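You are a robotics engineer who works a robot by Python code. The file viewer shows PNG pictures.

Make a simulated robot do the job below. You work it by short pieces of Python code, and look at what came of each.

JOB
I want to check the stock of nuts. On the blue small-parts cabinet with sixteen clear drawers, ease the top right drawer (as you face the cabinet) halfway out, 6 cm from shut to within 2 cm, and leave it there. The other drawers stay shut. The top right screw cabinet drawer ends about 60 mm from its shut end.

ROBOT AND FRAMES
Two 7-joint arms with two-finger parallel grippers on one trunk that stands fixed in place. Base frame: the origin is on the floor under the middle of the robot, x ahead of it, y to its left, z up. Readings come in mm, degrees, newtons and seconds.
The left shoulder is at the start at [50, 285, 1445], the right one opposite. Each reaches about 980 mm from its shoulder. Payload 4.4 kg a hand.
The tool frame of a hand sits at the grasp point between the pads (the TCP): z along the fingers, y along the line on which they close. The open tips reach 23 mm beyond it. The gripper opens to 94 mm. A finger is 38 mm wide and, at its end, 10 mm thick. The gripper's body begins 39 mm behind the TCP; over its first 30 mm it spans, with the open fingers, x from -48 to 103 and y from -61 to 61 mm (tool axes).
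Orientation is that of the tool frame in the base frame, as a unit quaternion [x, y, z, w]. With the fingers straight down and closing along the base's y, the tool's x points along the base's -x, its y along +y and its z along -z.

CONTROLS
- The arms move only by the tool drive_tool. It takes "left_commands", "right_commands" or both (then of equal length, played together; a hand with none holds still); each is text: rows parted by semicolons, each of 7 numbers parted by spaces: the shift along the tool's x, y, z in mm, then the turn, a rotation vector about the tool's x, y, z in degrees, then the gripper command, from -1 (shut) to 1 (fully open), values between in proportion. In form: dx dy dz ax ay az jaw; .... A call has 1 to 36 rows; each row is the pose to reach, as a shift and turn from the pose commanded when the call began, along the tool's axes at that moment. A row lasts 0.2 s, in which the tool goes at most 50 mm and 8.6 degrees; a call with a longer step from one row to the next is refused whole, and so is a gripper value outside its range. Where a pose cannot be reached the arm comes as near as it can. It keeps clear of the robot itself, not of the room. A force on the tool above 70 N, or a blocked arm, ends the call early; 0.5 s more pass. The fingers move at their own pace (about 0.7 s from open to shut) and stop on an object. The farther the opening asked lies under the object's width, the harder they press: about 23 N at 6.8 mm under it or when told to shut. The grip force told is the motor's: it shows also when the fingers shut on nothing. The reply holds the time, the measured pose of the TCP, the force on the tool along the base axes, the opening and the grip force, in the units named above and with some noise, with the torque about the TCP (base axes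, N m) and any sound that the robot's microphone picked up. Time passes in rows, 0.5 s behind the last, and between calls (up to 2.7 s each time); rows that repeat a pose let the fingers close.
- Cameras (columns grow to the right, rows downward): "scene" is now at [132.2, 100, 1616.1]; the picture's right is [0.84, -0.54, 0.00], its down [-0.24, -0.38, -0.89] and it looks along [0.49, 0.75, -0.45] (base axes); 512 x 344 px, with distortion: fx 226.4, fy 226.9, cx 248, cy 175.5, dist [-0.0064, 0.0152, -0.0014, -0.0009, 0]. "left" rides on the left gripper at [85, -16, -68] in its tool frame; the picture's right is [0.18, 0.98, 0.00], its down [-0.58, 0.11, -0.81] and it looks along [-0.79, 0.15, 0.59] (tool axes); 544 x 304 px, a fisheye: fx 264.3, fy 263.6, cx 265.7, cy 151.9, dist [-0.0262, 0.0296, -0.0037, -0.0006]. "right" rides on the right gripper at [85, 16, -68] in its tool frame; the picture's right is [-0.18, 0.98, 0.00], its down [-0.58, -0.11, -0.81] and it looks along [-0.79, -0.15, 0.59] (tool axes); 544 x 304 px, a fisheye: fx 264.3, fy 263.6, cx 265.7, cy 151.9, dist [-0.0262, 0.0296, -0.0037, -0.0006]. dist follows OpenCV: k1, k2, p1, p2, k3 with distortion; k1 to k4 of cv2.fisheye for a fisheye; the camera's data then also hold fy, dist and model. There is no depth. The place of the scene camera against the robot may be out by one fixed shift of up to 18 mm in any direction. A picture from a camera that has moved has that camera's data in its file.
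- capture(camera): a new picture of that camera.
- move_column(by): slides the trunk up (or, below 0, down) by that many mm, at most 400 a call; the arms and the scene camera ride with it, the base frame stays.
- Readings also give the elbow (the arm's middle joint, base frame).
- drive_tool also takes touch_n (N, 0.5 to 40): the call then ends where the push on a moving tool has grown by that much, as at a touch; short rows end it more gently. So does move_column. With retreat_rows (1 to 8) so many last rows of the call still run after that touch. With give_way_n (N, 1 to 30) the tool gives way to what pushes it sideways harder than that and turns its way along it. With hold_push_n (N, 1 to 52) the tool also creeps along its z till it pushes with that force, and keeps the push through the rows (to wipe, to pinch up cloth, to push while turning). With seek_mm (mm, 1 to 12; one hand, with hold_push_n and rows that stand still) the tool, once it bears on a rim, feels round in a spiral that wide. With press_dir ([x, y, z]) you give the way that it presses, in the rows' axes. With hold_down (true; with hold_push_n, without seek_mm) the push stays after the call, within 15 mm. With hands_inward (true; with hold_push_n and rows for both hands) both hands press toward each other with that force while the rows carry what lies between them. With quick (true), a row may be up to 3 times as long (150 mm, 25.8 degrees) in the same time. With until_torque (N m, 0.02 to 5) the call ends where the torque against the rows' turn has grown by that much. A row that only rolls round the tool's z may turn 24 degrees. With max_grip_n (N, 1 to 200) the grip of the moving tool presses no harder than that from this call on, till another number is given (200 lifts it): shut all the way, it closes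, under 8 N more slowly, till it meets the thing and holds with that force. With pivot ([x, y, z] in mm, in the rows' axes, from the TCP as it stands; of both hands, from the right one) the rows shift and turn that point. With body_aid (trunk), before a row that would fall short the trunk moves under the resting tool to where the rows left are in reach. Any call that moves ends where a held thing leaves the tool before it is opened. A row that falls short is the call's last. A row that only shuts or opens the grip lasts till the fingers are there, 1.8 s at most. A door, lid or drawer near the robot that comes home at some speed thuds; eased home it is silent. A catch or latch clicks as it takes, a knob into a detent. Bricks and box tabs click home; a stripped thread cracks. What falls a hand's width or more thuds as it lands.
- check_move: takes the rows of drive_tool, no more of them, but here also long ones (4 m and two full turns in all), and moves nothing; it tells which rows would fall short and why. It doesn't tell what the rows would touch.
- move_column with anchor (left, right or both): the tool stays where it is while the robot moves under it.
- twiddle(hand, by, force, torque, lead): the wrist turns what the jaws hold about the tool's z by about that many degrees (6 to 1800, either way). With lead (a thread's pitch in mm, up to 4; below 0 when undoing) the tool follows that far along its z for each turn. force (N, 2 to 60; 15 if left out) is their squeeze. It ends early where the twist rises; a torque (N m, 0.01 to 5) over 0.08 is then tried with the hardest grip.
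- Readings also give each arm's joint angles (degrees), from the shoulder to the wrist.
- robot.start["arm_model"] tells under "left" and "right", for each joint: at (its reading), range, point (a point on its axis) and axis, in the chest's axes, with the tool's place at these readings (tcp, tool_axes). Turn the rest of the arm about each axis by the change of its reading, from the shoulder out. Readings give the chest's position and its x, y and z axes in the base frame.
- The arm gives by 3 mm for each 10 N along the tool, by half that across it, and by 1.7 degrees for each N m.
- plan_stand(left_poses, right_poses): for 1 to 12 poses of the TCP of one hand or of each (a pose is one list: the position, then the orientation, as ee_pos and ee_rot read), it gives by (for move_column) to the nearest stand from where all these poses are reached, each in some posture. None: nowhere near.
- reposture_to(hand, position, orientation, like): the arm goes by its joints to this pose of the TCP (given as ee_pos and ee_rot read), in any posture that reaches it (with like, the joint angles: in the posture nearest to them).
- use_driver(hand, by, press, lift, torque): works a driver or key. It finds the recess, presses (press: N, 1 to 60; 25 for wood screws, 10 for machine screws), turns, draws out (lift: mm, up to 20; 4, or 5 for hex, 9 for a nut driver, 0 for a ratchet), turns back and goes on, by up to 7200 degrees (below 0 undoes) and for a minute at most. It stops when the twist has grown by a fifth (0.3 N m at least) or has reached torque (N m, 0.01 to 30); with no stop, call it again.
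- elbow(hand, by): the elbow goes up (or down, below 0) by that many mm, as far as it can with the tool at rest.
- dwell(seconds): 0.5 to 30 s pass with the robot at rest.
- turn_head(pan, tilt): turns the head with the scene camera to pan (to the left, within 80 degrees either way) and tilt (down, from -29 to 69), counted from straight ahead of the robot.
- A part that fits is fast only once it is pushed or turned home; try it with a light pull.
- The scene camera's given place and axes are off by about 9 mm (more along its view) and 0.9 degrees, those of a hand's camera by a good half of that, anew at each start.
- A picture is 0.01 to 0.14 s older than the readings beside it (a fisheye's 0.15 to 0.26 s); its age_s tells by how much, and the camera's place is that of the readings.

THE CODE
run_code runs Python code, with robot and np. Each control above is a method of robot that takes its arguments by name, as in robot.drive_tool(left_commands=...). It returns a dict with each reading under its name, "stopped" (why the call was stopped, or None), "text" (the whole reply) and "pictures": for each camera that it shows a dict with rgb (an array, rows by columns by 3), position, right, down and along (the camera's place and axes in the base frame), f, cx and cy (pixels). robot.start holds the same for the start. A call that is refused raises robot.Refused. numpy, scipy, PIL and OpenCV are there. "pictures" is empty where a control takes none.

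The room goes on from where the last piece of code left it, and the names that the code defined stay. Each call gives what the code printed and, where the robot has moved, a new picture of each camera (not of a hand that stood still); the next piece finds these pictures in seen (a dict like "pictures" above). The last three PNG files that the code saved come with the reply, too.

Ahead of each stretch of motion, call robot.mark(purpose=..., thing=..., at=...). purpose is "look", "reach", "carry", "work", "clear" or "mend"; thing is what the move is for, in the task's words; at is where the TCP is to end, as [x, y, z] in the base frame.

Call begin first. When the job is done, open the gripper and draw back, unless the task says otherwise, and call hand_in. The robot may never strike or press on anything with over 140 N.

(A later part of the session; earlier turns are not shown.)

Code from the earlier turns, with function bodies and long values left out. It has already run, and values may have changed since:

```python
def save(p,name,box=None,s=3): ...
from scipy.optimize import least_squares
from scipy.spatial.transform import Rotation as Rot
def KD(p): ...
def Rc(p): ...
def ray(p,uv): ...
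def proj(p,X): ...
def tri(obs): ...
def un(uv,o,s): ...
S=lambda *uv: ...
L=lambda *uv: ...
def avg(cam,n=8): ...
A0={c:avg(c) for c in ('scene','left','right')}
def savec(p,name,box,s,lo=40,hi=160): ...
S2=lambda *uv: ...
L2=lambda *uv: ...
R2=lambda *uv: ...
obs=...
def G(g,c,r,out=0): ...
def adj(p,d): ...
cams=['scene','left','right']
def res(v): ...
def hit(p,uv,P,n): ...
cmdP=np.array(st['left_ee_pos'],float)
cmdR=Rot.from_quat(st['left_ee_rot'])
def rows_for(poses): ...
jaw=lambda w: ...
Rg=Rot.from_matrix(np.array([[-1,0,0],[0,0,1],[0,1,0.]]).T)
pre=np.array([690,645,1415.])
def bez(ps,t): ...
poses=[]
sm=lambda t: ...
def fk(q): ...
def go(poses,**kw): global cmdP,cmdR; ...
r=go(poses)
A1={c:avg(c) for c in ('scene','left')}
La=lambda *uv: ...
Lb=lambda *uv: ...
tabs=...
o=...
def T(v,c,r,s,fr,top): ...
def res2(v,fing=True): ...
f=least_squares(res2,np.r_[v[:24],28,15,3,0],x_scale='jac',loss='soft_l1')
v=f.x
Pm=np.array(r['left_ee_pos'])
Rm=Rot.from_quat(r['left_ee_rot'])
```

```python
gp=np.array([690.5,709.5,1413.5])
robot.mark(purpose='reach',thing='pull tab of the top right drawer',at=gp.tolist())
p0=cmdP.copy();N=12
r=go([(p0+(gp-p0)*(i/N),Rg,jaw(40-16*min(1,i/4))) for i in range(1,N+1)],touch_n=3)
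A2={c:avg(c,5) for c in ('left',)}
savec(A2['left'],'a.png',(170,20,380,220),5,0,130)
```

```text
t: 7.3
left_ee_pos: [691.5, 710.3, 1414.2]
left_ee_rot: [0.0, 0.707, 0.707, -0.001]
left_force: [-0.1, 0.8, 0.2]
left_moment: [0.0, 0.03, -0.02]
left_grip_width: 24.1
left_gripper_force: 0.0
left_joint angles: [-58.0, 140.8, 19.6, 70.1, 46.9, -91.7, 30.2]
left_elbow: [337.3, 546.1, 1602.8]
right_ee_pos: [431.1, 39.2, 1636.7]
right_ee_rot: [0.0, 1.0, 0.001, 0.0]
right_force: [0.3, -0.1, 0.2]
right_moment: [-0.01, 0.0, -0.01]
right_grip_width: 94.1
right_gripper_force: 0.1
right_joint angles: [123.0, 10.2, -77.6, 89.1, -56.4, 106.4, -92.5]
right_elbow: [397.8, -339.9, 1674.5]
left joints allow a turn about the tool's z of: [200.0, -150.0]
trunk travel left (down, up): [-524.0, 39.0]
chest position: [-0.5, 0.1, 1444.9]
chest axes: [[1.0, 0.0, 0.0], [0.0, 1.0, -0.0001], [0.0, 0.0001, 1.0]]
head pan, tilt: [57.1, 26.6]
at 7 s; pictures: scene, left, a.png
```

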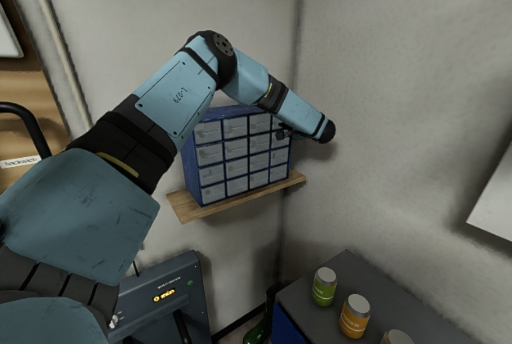

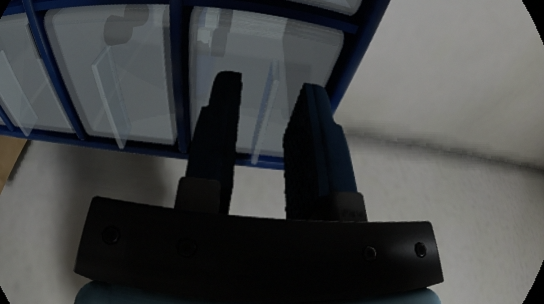

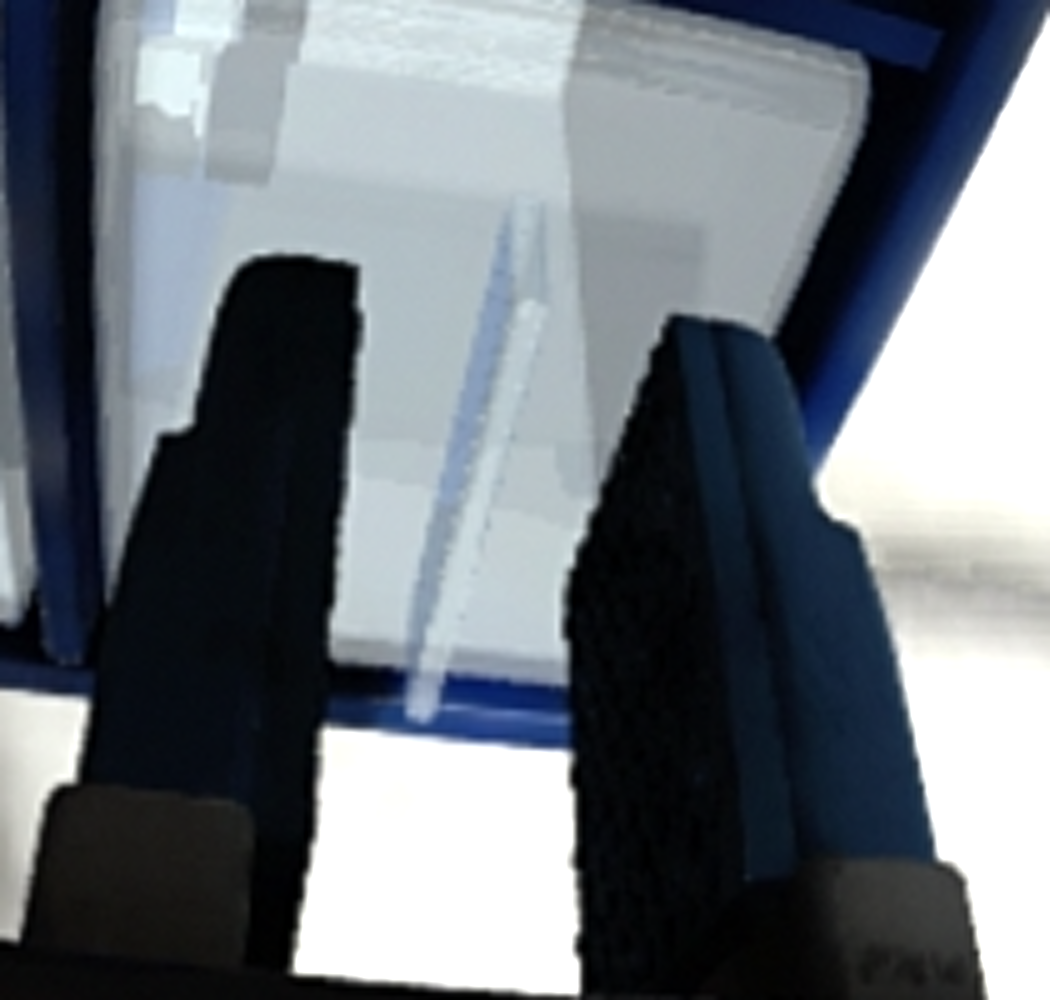

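```python
Lc=lambda *uv: un(uv,(170,20),5)
Pm=np.array(r['left_ee_pos']);Rm=Rot.from_quat(r['left_ee_rot'])
for d in (np.zeros(6),v[12:18]):
    q1=adj(A1['left'],d);q2=adj(A2['left'],d)
    for a,b in ((La(626,97),Lc(531,303)),(La(521,606),Lc(420,720)),(La(628,36),Lc(528,203))):
        X,e=tri([(q1,a),(q2,b)]);print(X,Rm.inv().apply(X-Pm),e[0])
    for uv in (Lc(358,265),Lc(672,316)):
        print(' tip',Rm.inv().apply(hit(q2,uv,Pm+Rm.apply([0,0,23]),Rm.apply([0,0,1]))-Pm))
```

```text
[ 664.2   715.84 1412.81] [27.29 -1.43  5.57] 0.07676193365694634
[ 719.55  716.96 1413.11] [-28.06  -1.05   6.62] 0.0426261736779482
[ 663.48  727.84 1412.86] [27.99 -1.38 17.57] 0.02311634398137936
 tip [ 15.56 -13.46  23.  ]
 tip [15.18 14.48 23.  ]
[ 661.58  718.07 1414.2 ] [29.91 -0.04  7.81] 0.17727991301778806
[ 716.97  719.85 1414.57] [-25.48   0.4    9.51] 0.16248293919030807
[ 660.77  729.82 1414.19] [30.71 -0.05 19.57] 0.07680322943811402
 tip [ 19.9  -11.94  23.  ]
 tip [19.62 15.03 23.  ]
at 7 s; pictures: none, as the robot has not moved
```

```python
gp2=gp+[0,0,-1.0]
robot.mark(purpose='reach',thing='pull tab of the top right drawer',at=gp2.tolist())
r=go([(gp2,Rg,jaw(12)),(gp2,Rg,-1)])
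grip0=np.array(r['left_ee_pos'])
A3={c:avg(c,4) for c in ('left',)}
savec(A3['left'],'a.png',(170,20,380,220),5,0,130)
```

```text
t: 8.0
left_ee_pos: [691.5, 710.4, 1413.2]
left_ee_rot: [-0.001, 0.707, 0.707, -0.001]
left_force: [-0.5, 0.3, 1.6]
left_moment: [0.02, -0.04, 0.0]
left_grip_width: 2.4
left_gripper_force: 23.1
left_joint angles: [-57.9, 140.7, 19.5, 70.2, 46.8, -91.7, 30.4]
left_elbow: [336.2, 548.6, 1604.5]
right_ee_pos: [430.9, 38.8, 1636.8]
right_ee_rot: [0.0, 1.0, 0.001, 0.0]
right_force: [-0.4, -0.9, 0.3]
right_moment: [-0.01, 0.0, 0.0]
right_grip_width: 94.1
right_gripper_force: 0.0
right_joint angles: [123.0, 10.2, -77.6, 89.1, -56.4, 106.4, -92.5]
right_elbow: [397.8, -339.9, 1674.5]
left joints allow a turn about the tool's z of: [200.0, -150.0]
trunk travel left (down, up): [-524.0, 39.0]
chest position: [-0.7, -0.2, 1444.9]
chest axes: [[1.0, 0.0, 0.0001], [0.0, 1.0, 0.0002], [-0.0001, -0.0002, 1.0]]
head pan, tilt: [57.1, 26.6]
at 8 s; pictures: scene, left, a.png
```

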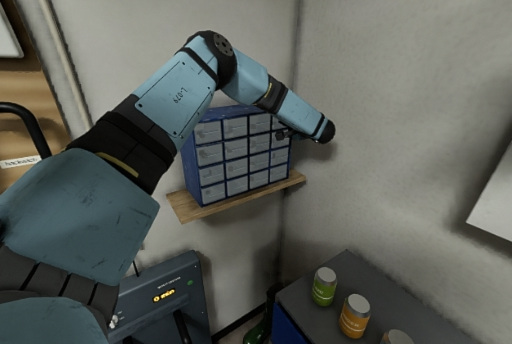

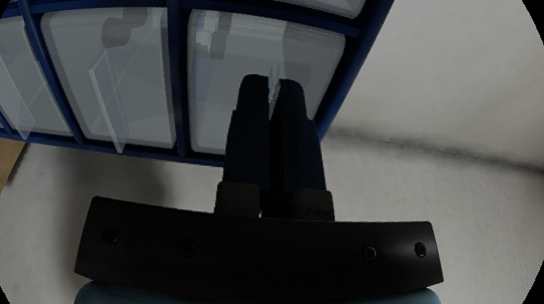

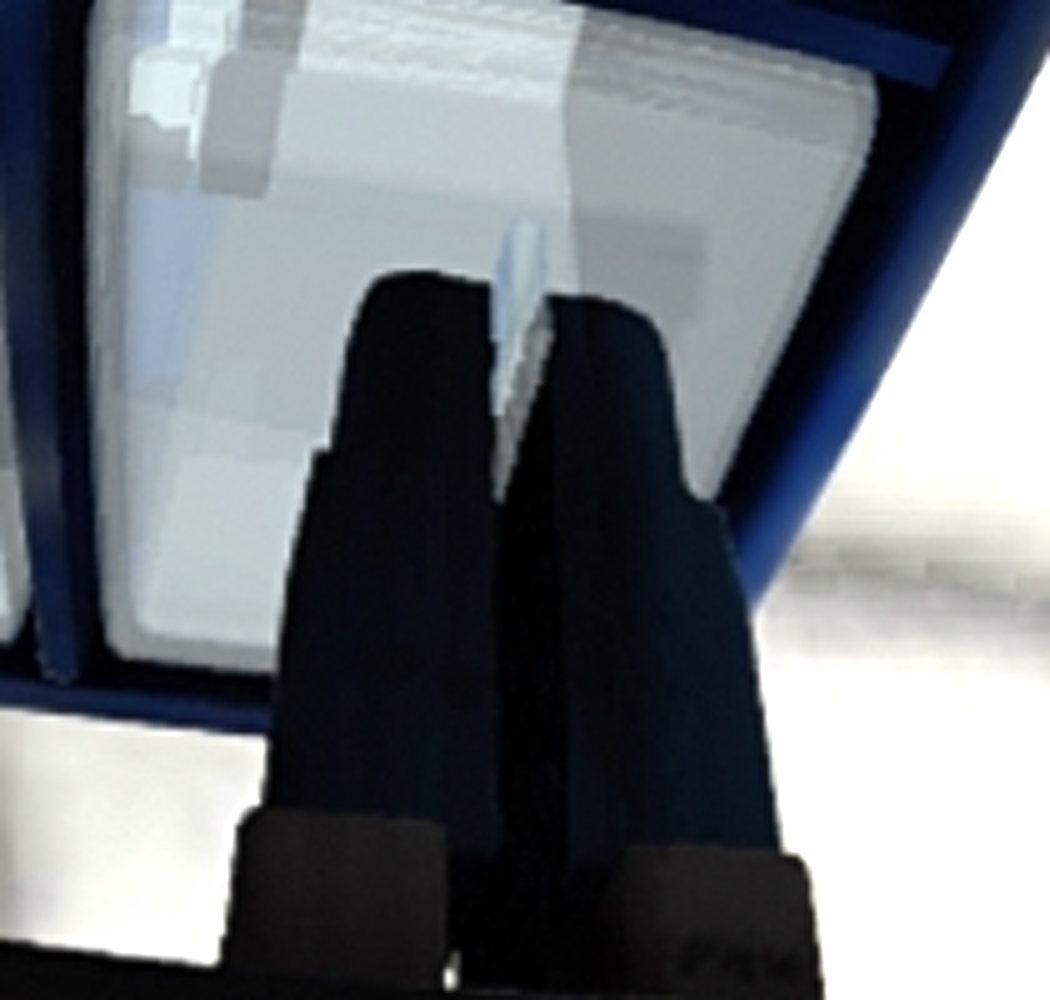

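```python
p0=cmdP.copy(); end=p0+[-0.2,-60,0]
robot.mark(purpose='work',thing='top right drawer',at=end.tolist())
N=15
r=go([(p0+(end-p0)*sm(i/N),Rg,-1) for i in range(1,N+1)],touch_n=15)
print(np.array(r['left_ee_pos'])-grip0)
A4={c:avg(c,4) for c in ('left','scene')}
savec(A4['left'],'a.png',(170,20,380,220),5,0,130)
savec(A4['scene'],'c.png',(250,90,360,190),9,0,150)
```

```text
t: 11.4
left_ee_pos: [690.3, 650.6, 1414.1]
left_ee_rot: [0.0, 0.707, 0.708, -0.001]
left_force: [3.2, 0.5, 3.1]
left_moment: [0.05, -0.02, 0.01]
left_grip_width: 2.4
left_gripper_force: 22.9
left_joint angles: [-57.1, 143.4, 21.5, 75.5, 48.9, -97.8, 32.5]
left_elbow: [348.0, 530.8, 1612.0]
right_ee_pos: [431.5, 38.6, 1636.5]
right_ee_rot: [0.0, 1.0, 0.001, 0.0]
right_force: [0.4, -0.4, 0.3]
right_moment: [0.03, 0.01, 0.03]
right_grip_width: 94.1
right_gripper_force: 0.1
right_joint angles: [123.0, 10.2, -77.6, 89.1, -56.4, 106.4, -92.5]
right_elbow: [397.8, -339.9, 1674.5]
left joints allow a turn about the tool's z of: [200.0, -150.0]
trunk travel left (down, up): [-524.0, 39.0]
chest position: [-0.1, -0.4, 1444.9]
chest axes: [[1.0, 0.0, -0.0003], [0.0, 1.0, 0.0004], [0.0003, -0.0004, 1.0]]
head pan, tilt: [57.1, 26.6]
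[ -1.2 -59.8   0.9]
at 11 s; pictures: scene, left, a.png, c.png
```

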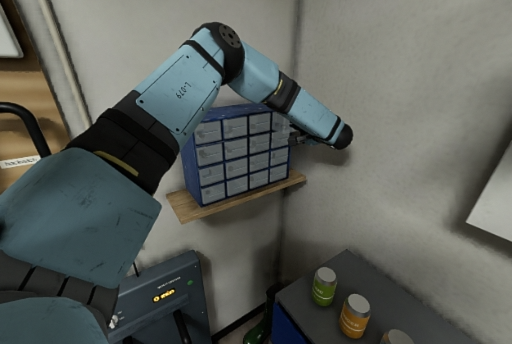

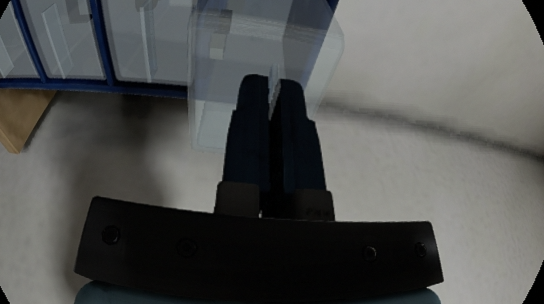

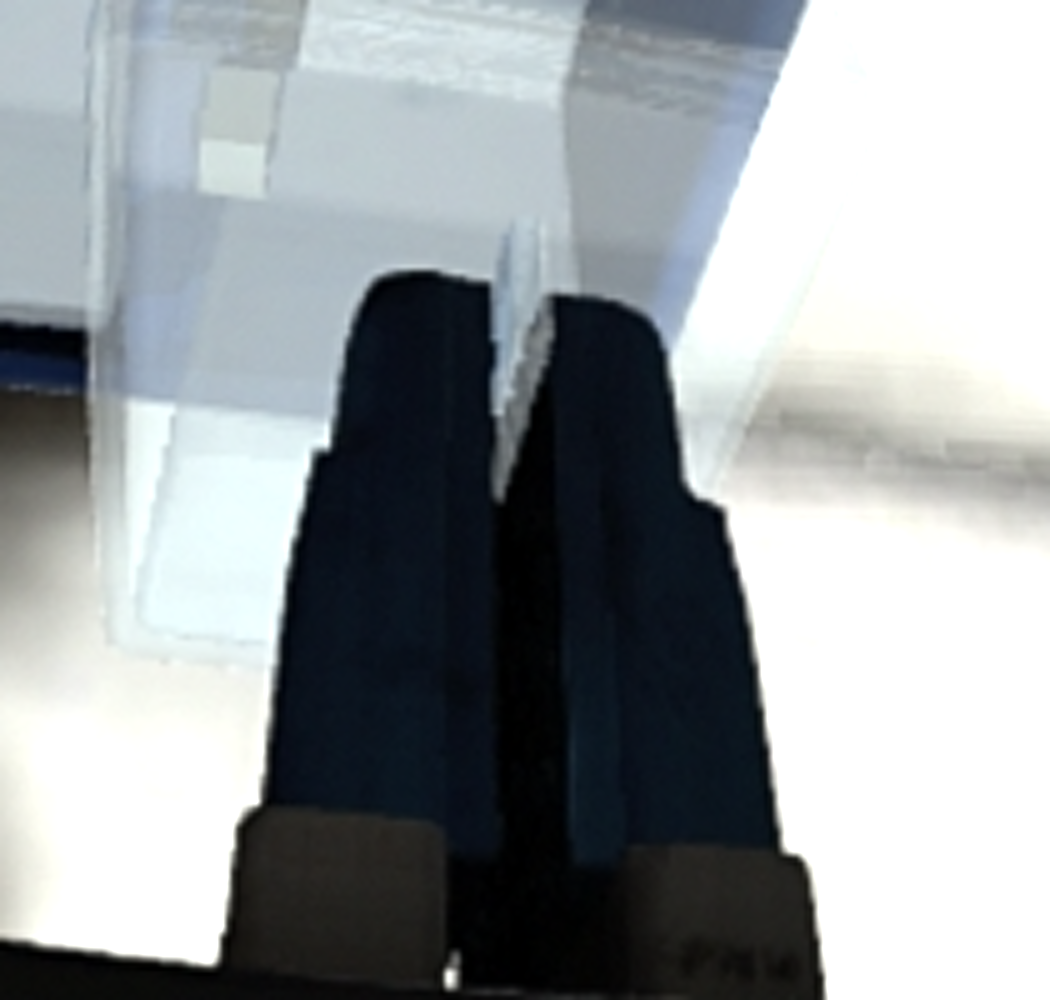

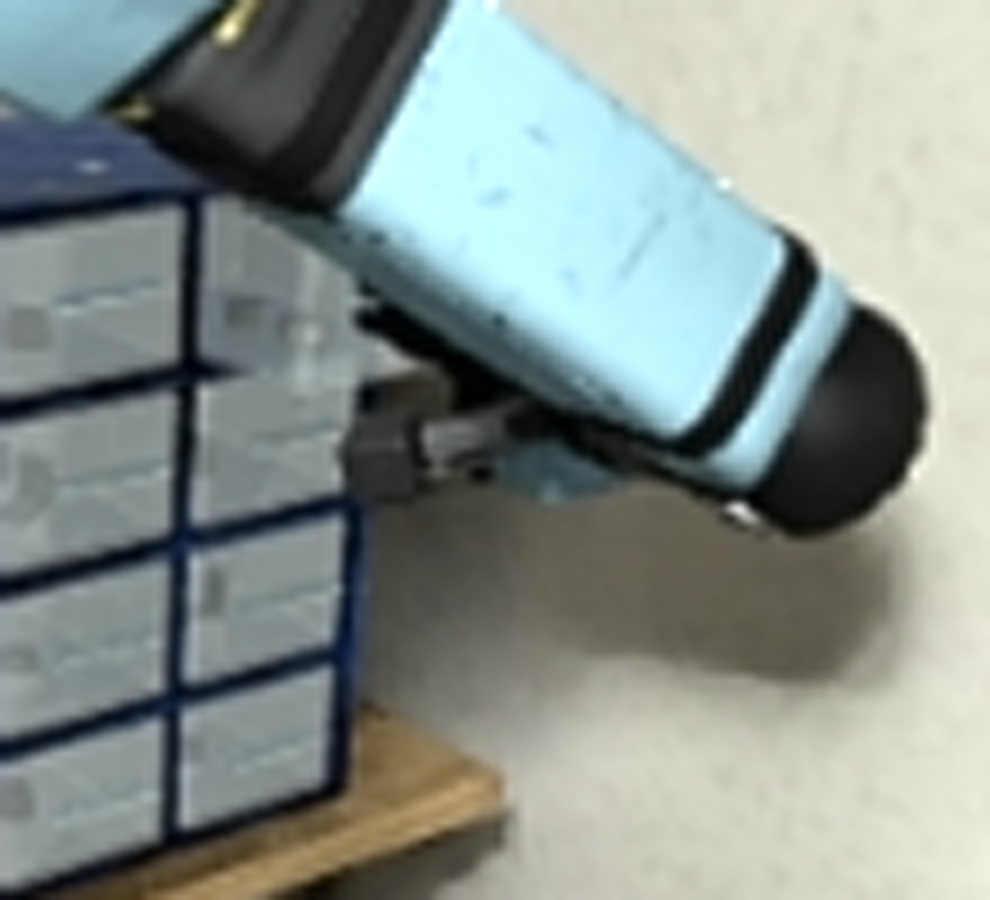

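```python
p0=cmdP.copy(); end=p0+[0,-100,0]
N=8
poses=[(p0,Rg,jaw(30))]+[(p0+(end-p0)*sm(i/N),Rg,jaw(30+64*min(1,i/6))) for i in range(1,N+1)]
c=robot.check_move(left_commands=rows_for(poses))['text'];print(c)
if 'every row is in reach' in c:
    robot.mark(purpose='clear',thing='top right drawer',at=end.tolist())
    r=go(poses)
    A5={c:avg(c,5) for c in ('left','scene')}
    savec(A5['left'],'a.png',(130,0,340,120),6,0,170)
    savec(A5['scene'],'c.png',(170,90,330,215),7,0,170)
```

```text
every row is in reach
t: 15.0
left_ee_pos: [689.5, 551.4, 1411.9]
left_ee_rot: [0.001, 0.707, 0.707, 0.0]
left_force: [-0.3, -0.5, -0.1]
left_moment: [-0.05, 0.03, 0.0]
left_grip_width: 93.7
left_gripper_force: 0.1
left_joint angles: [-59.0, 146.8, 29.8, 81.1, 50.1, -108.9, 34.0]
left_elbow: [367.2, 506.6, 1612.9]
right_ee_pos: [431.2, 39.0, 1636.7]
right_ee_rot: [0.0, 1.0, 0.001, 0.0]
right_force: [-0.5, -0.5, 0.6]
right_moment: [-0.01, 0.0, 0.04]
right_grip_width: 94.1
right_gripper_force: 0.0
right_joint angles: [123.0, 10.2, -77.6, 89.0, -56.4, 106.4, -92.5]
right_elbow: [397.8, -339.9, 1674.5]
left joints allow a turn about the tool's z of: [200.0, -140.0]
trunk travel left (down, up): [-524.0, 40.0]
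chest position: [-0.5, 0.1, 1444.7]
chest axes: [[1.0, 0.0, 0.0], [0.0, 1.0, -0.0001], [0.0, 0.0001, 1.0]]
head pan, tilt: [57.1, 26.6]
at 15 s; pictures: scene, left, a.png, c.png
```

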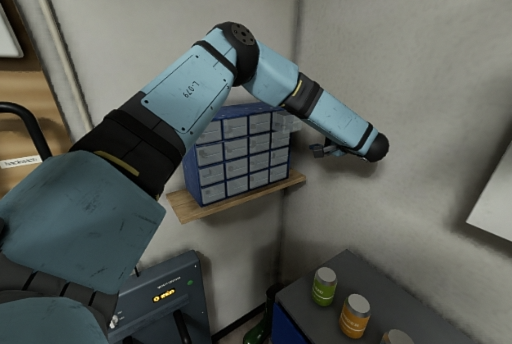

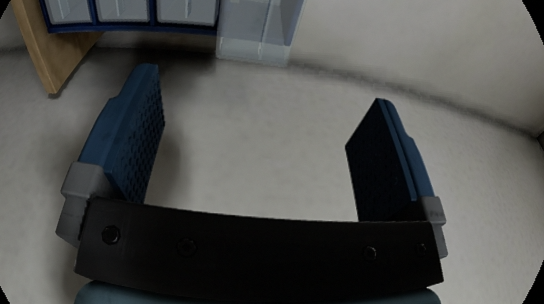

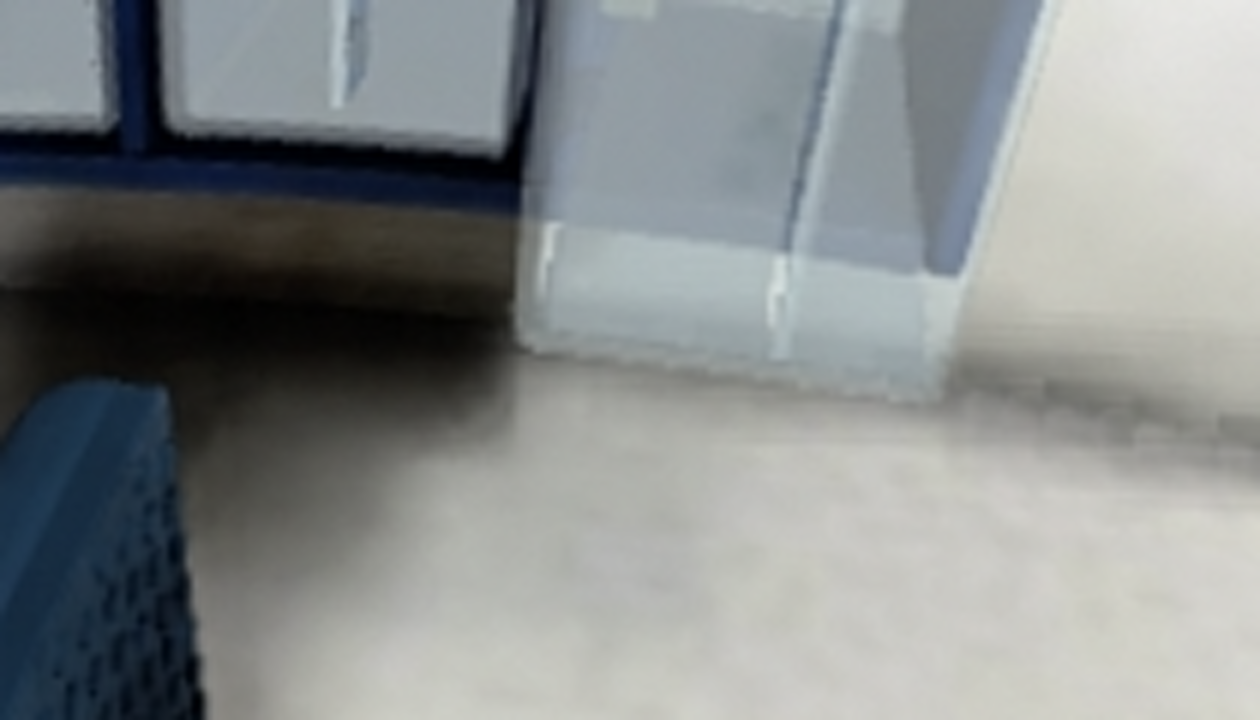

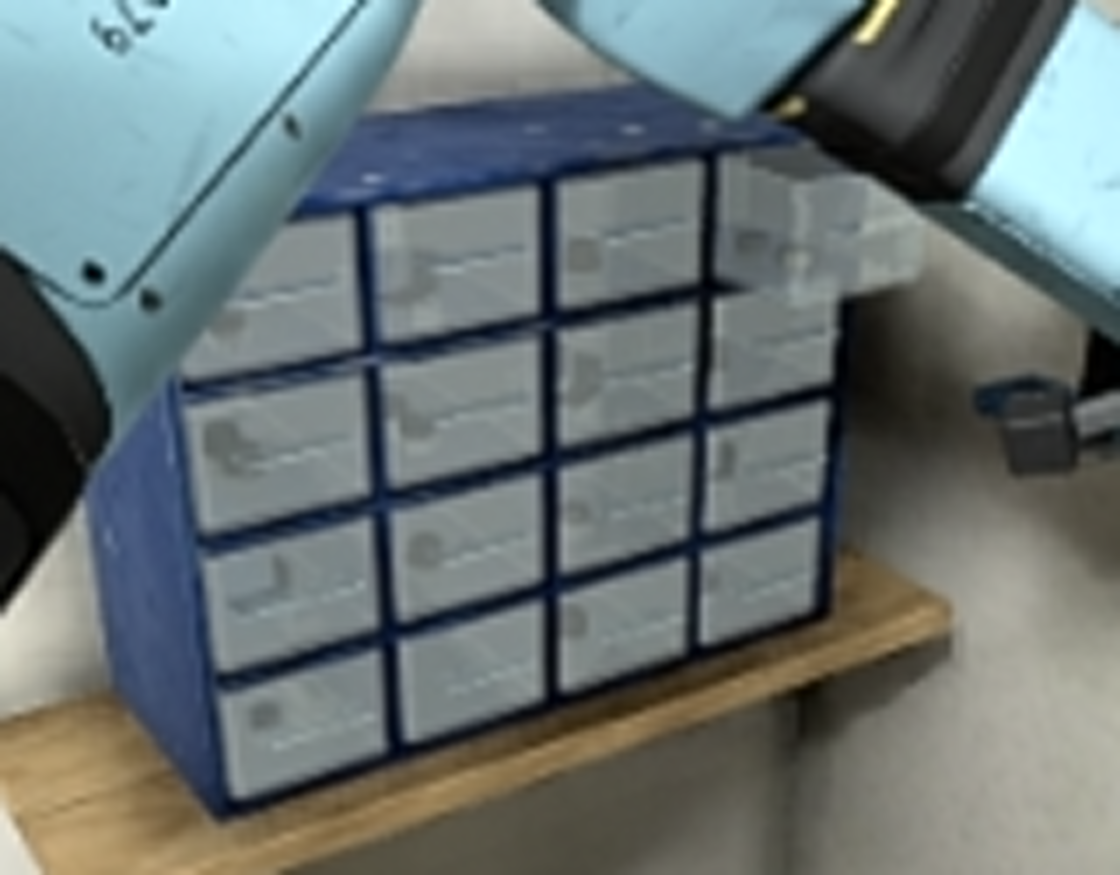

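```python
Ld=lambda *uv: un(uv,(130,0),6)
q=adj(A5['left'],v[12:18]); C=T(v,3.5,.5,1,1,0); n=np.array([1.,0,0])
a=hit(q,Ld(778,360),C,n); b=hit(q,Ld(339,108),C,n)
print(a,b,b[1]-a[1])
```

```text
[ 717.71  658.61 1413.42] [ 717.71  719.58 1340.76] 60.97041000371041
at 15 s; pictures: none, as the robot has not moved
```

Request:
hand_in()

```text
Handed in.
```

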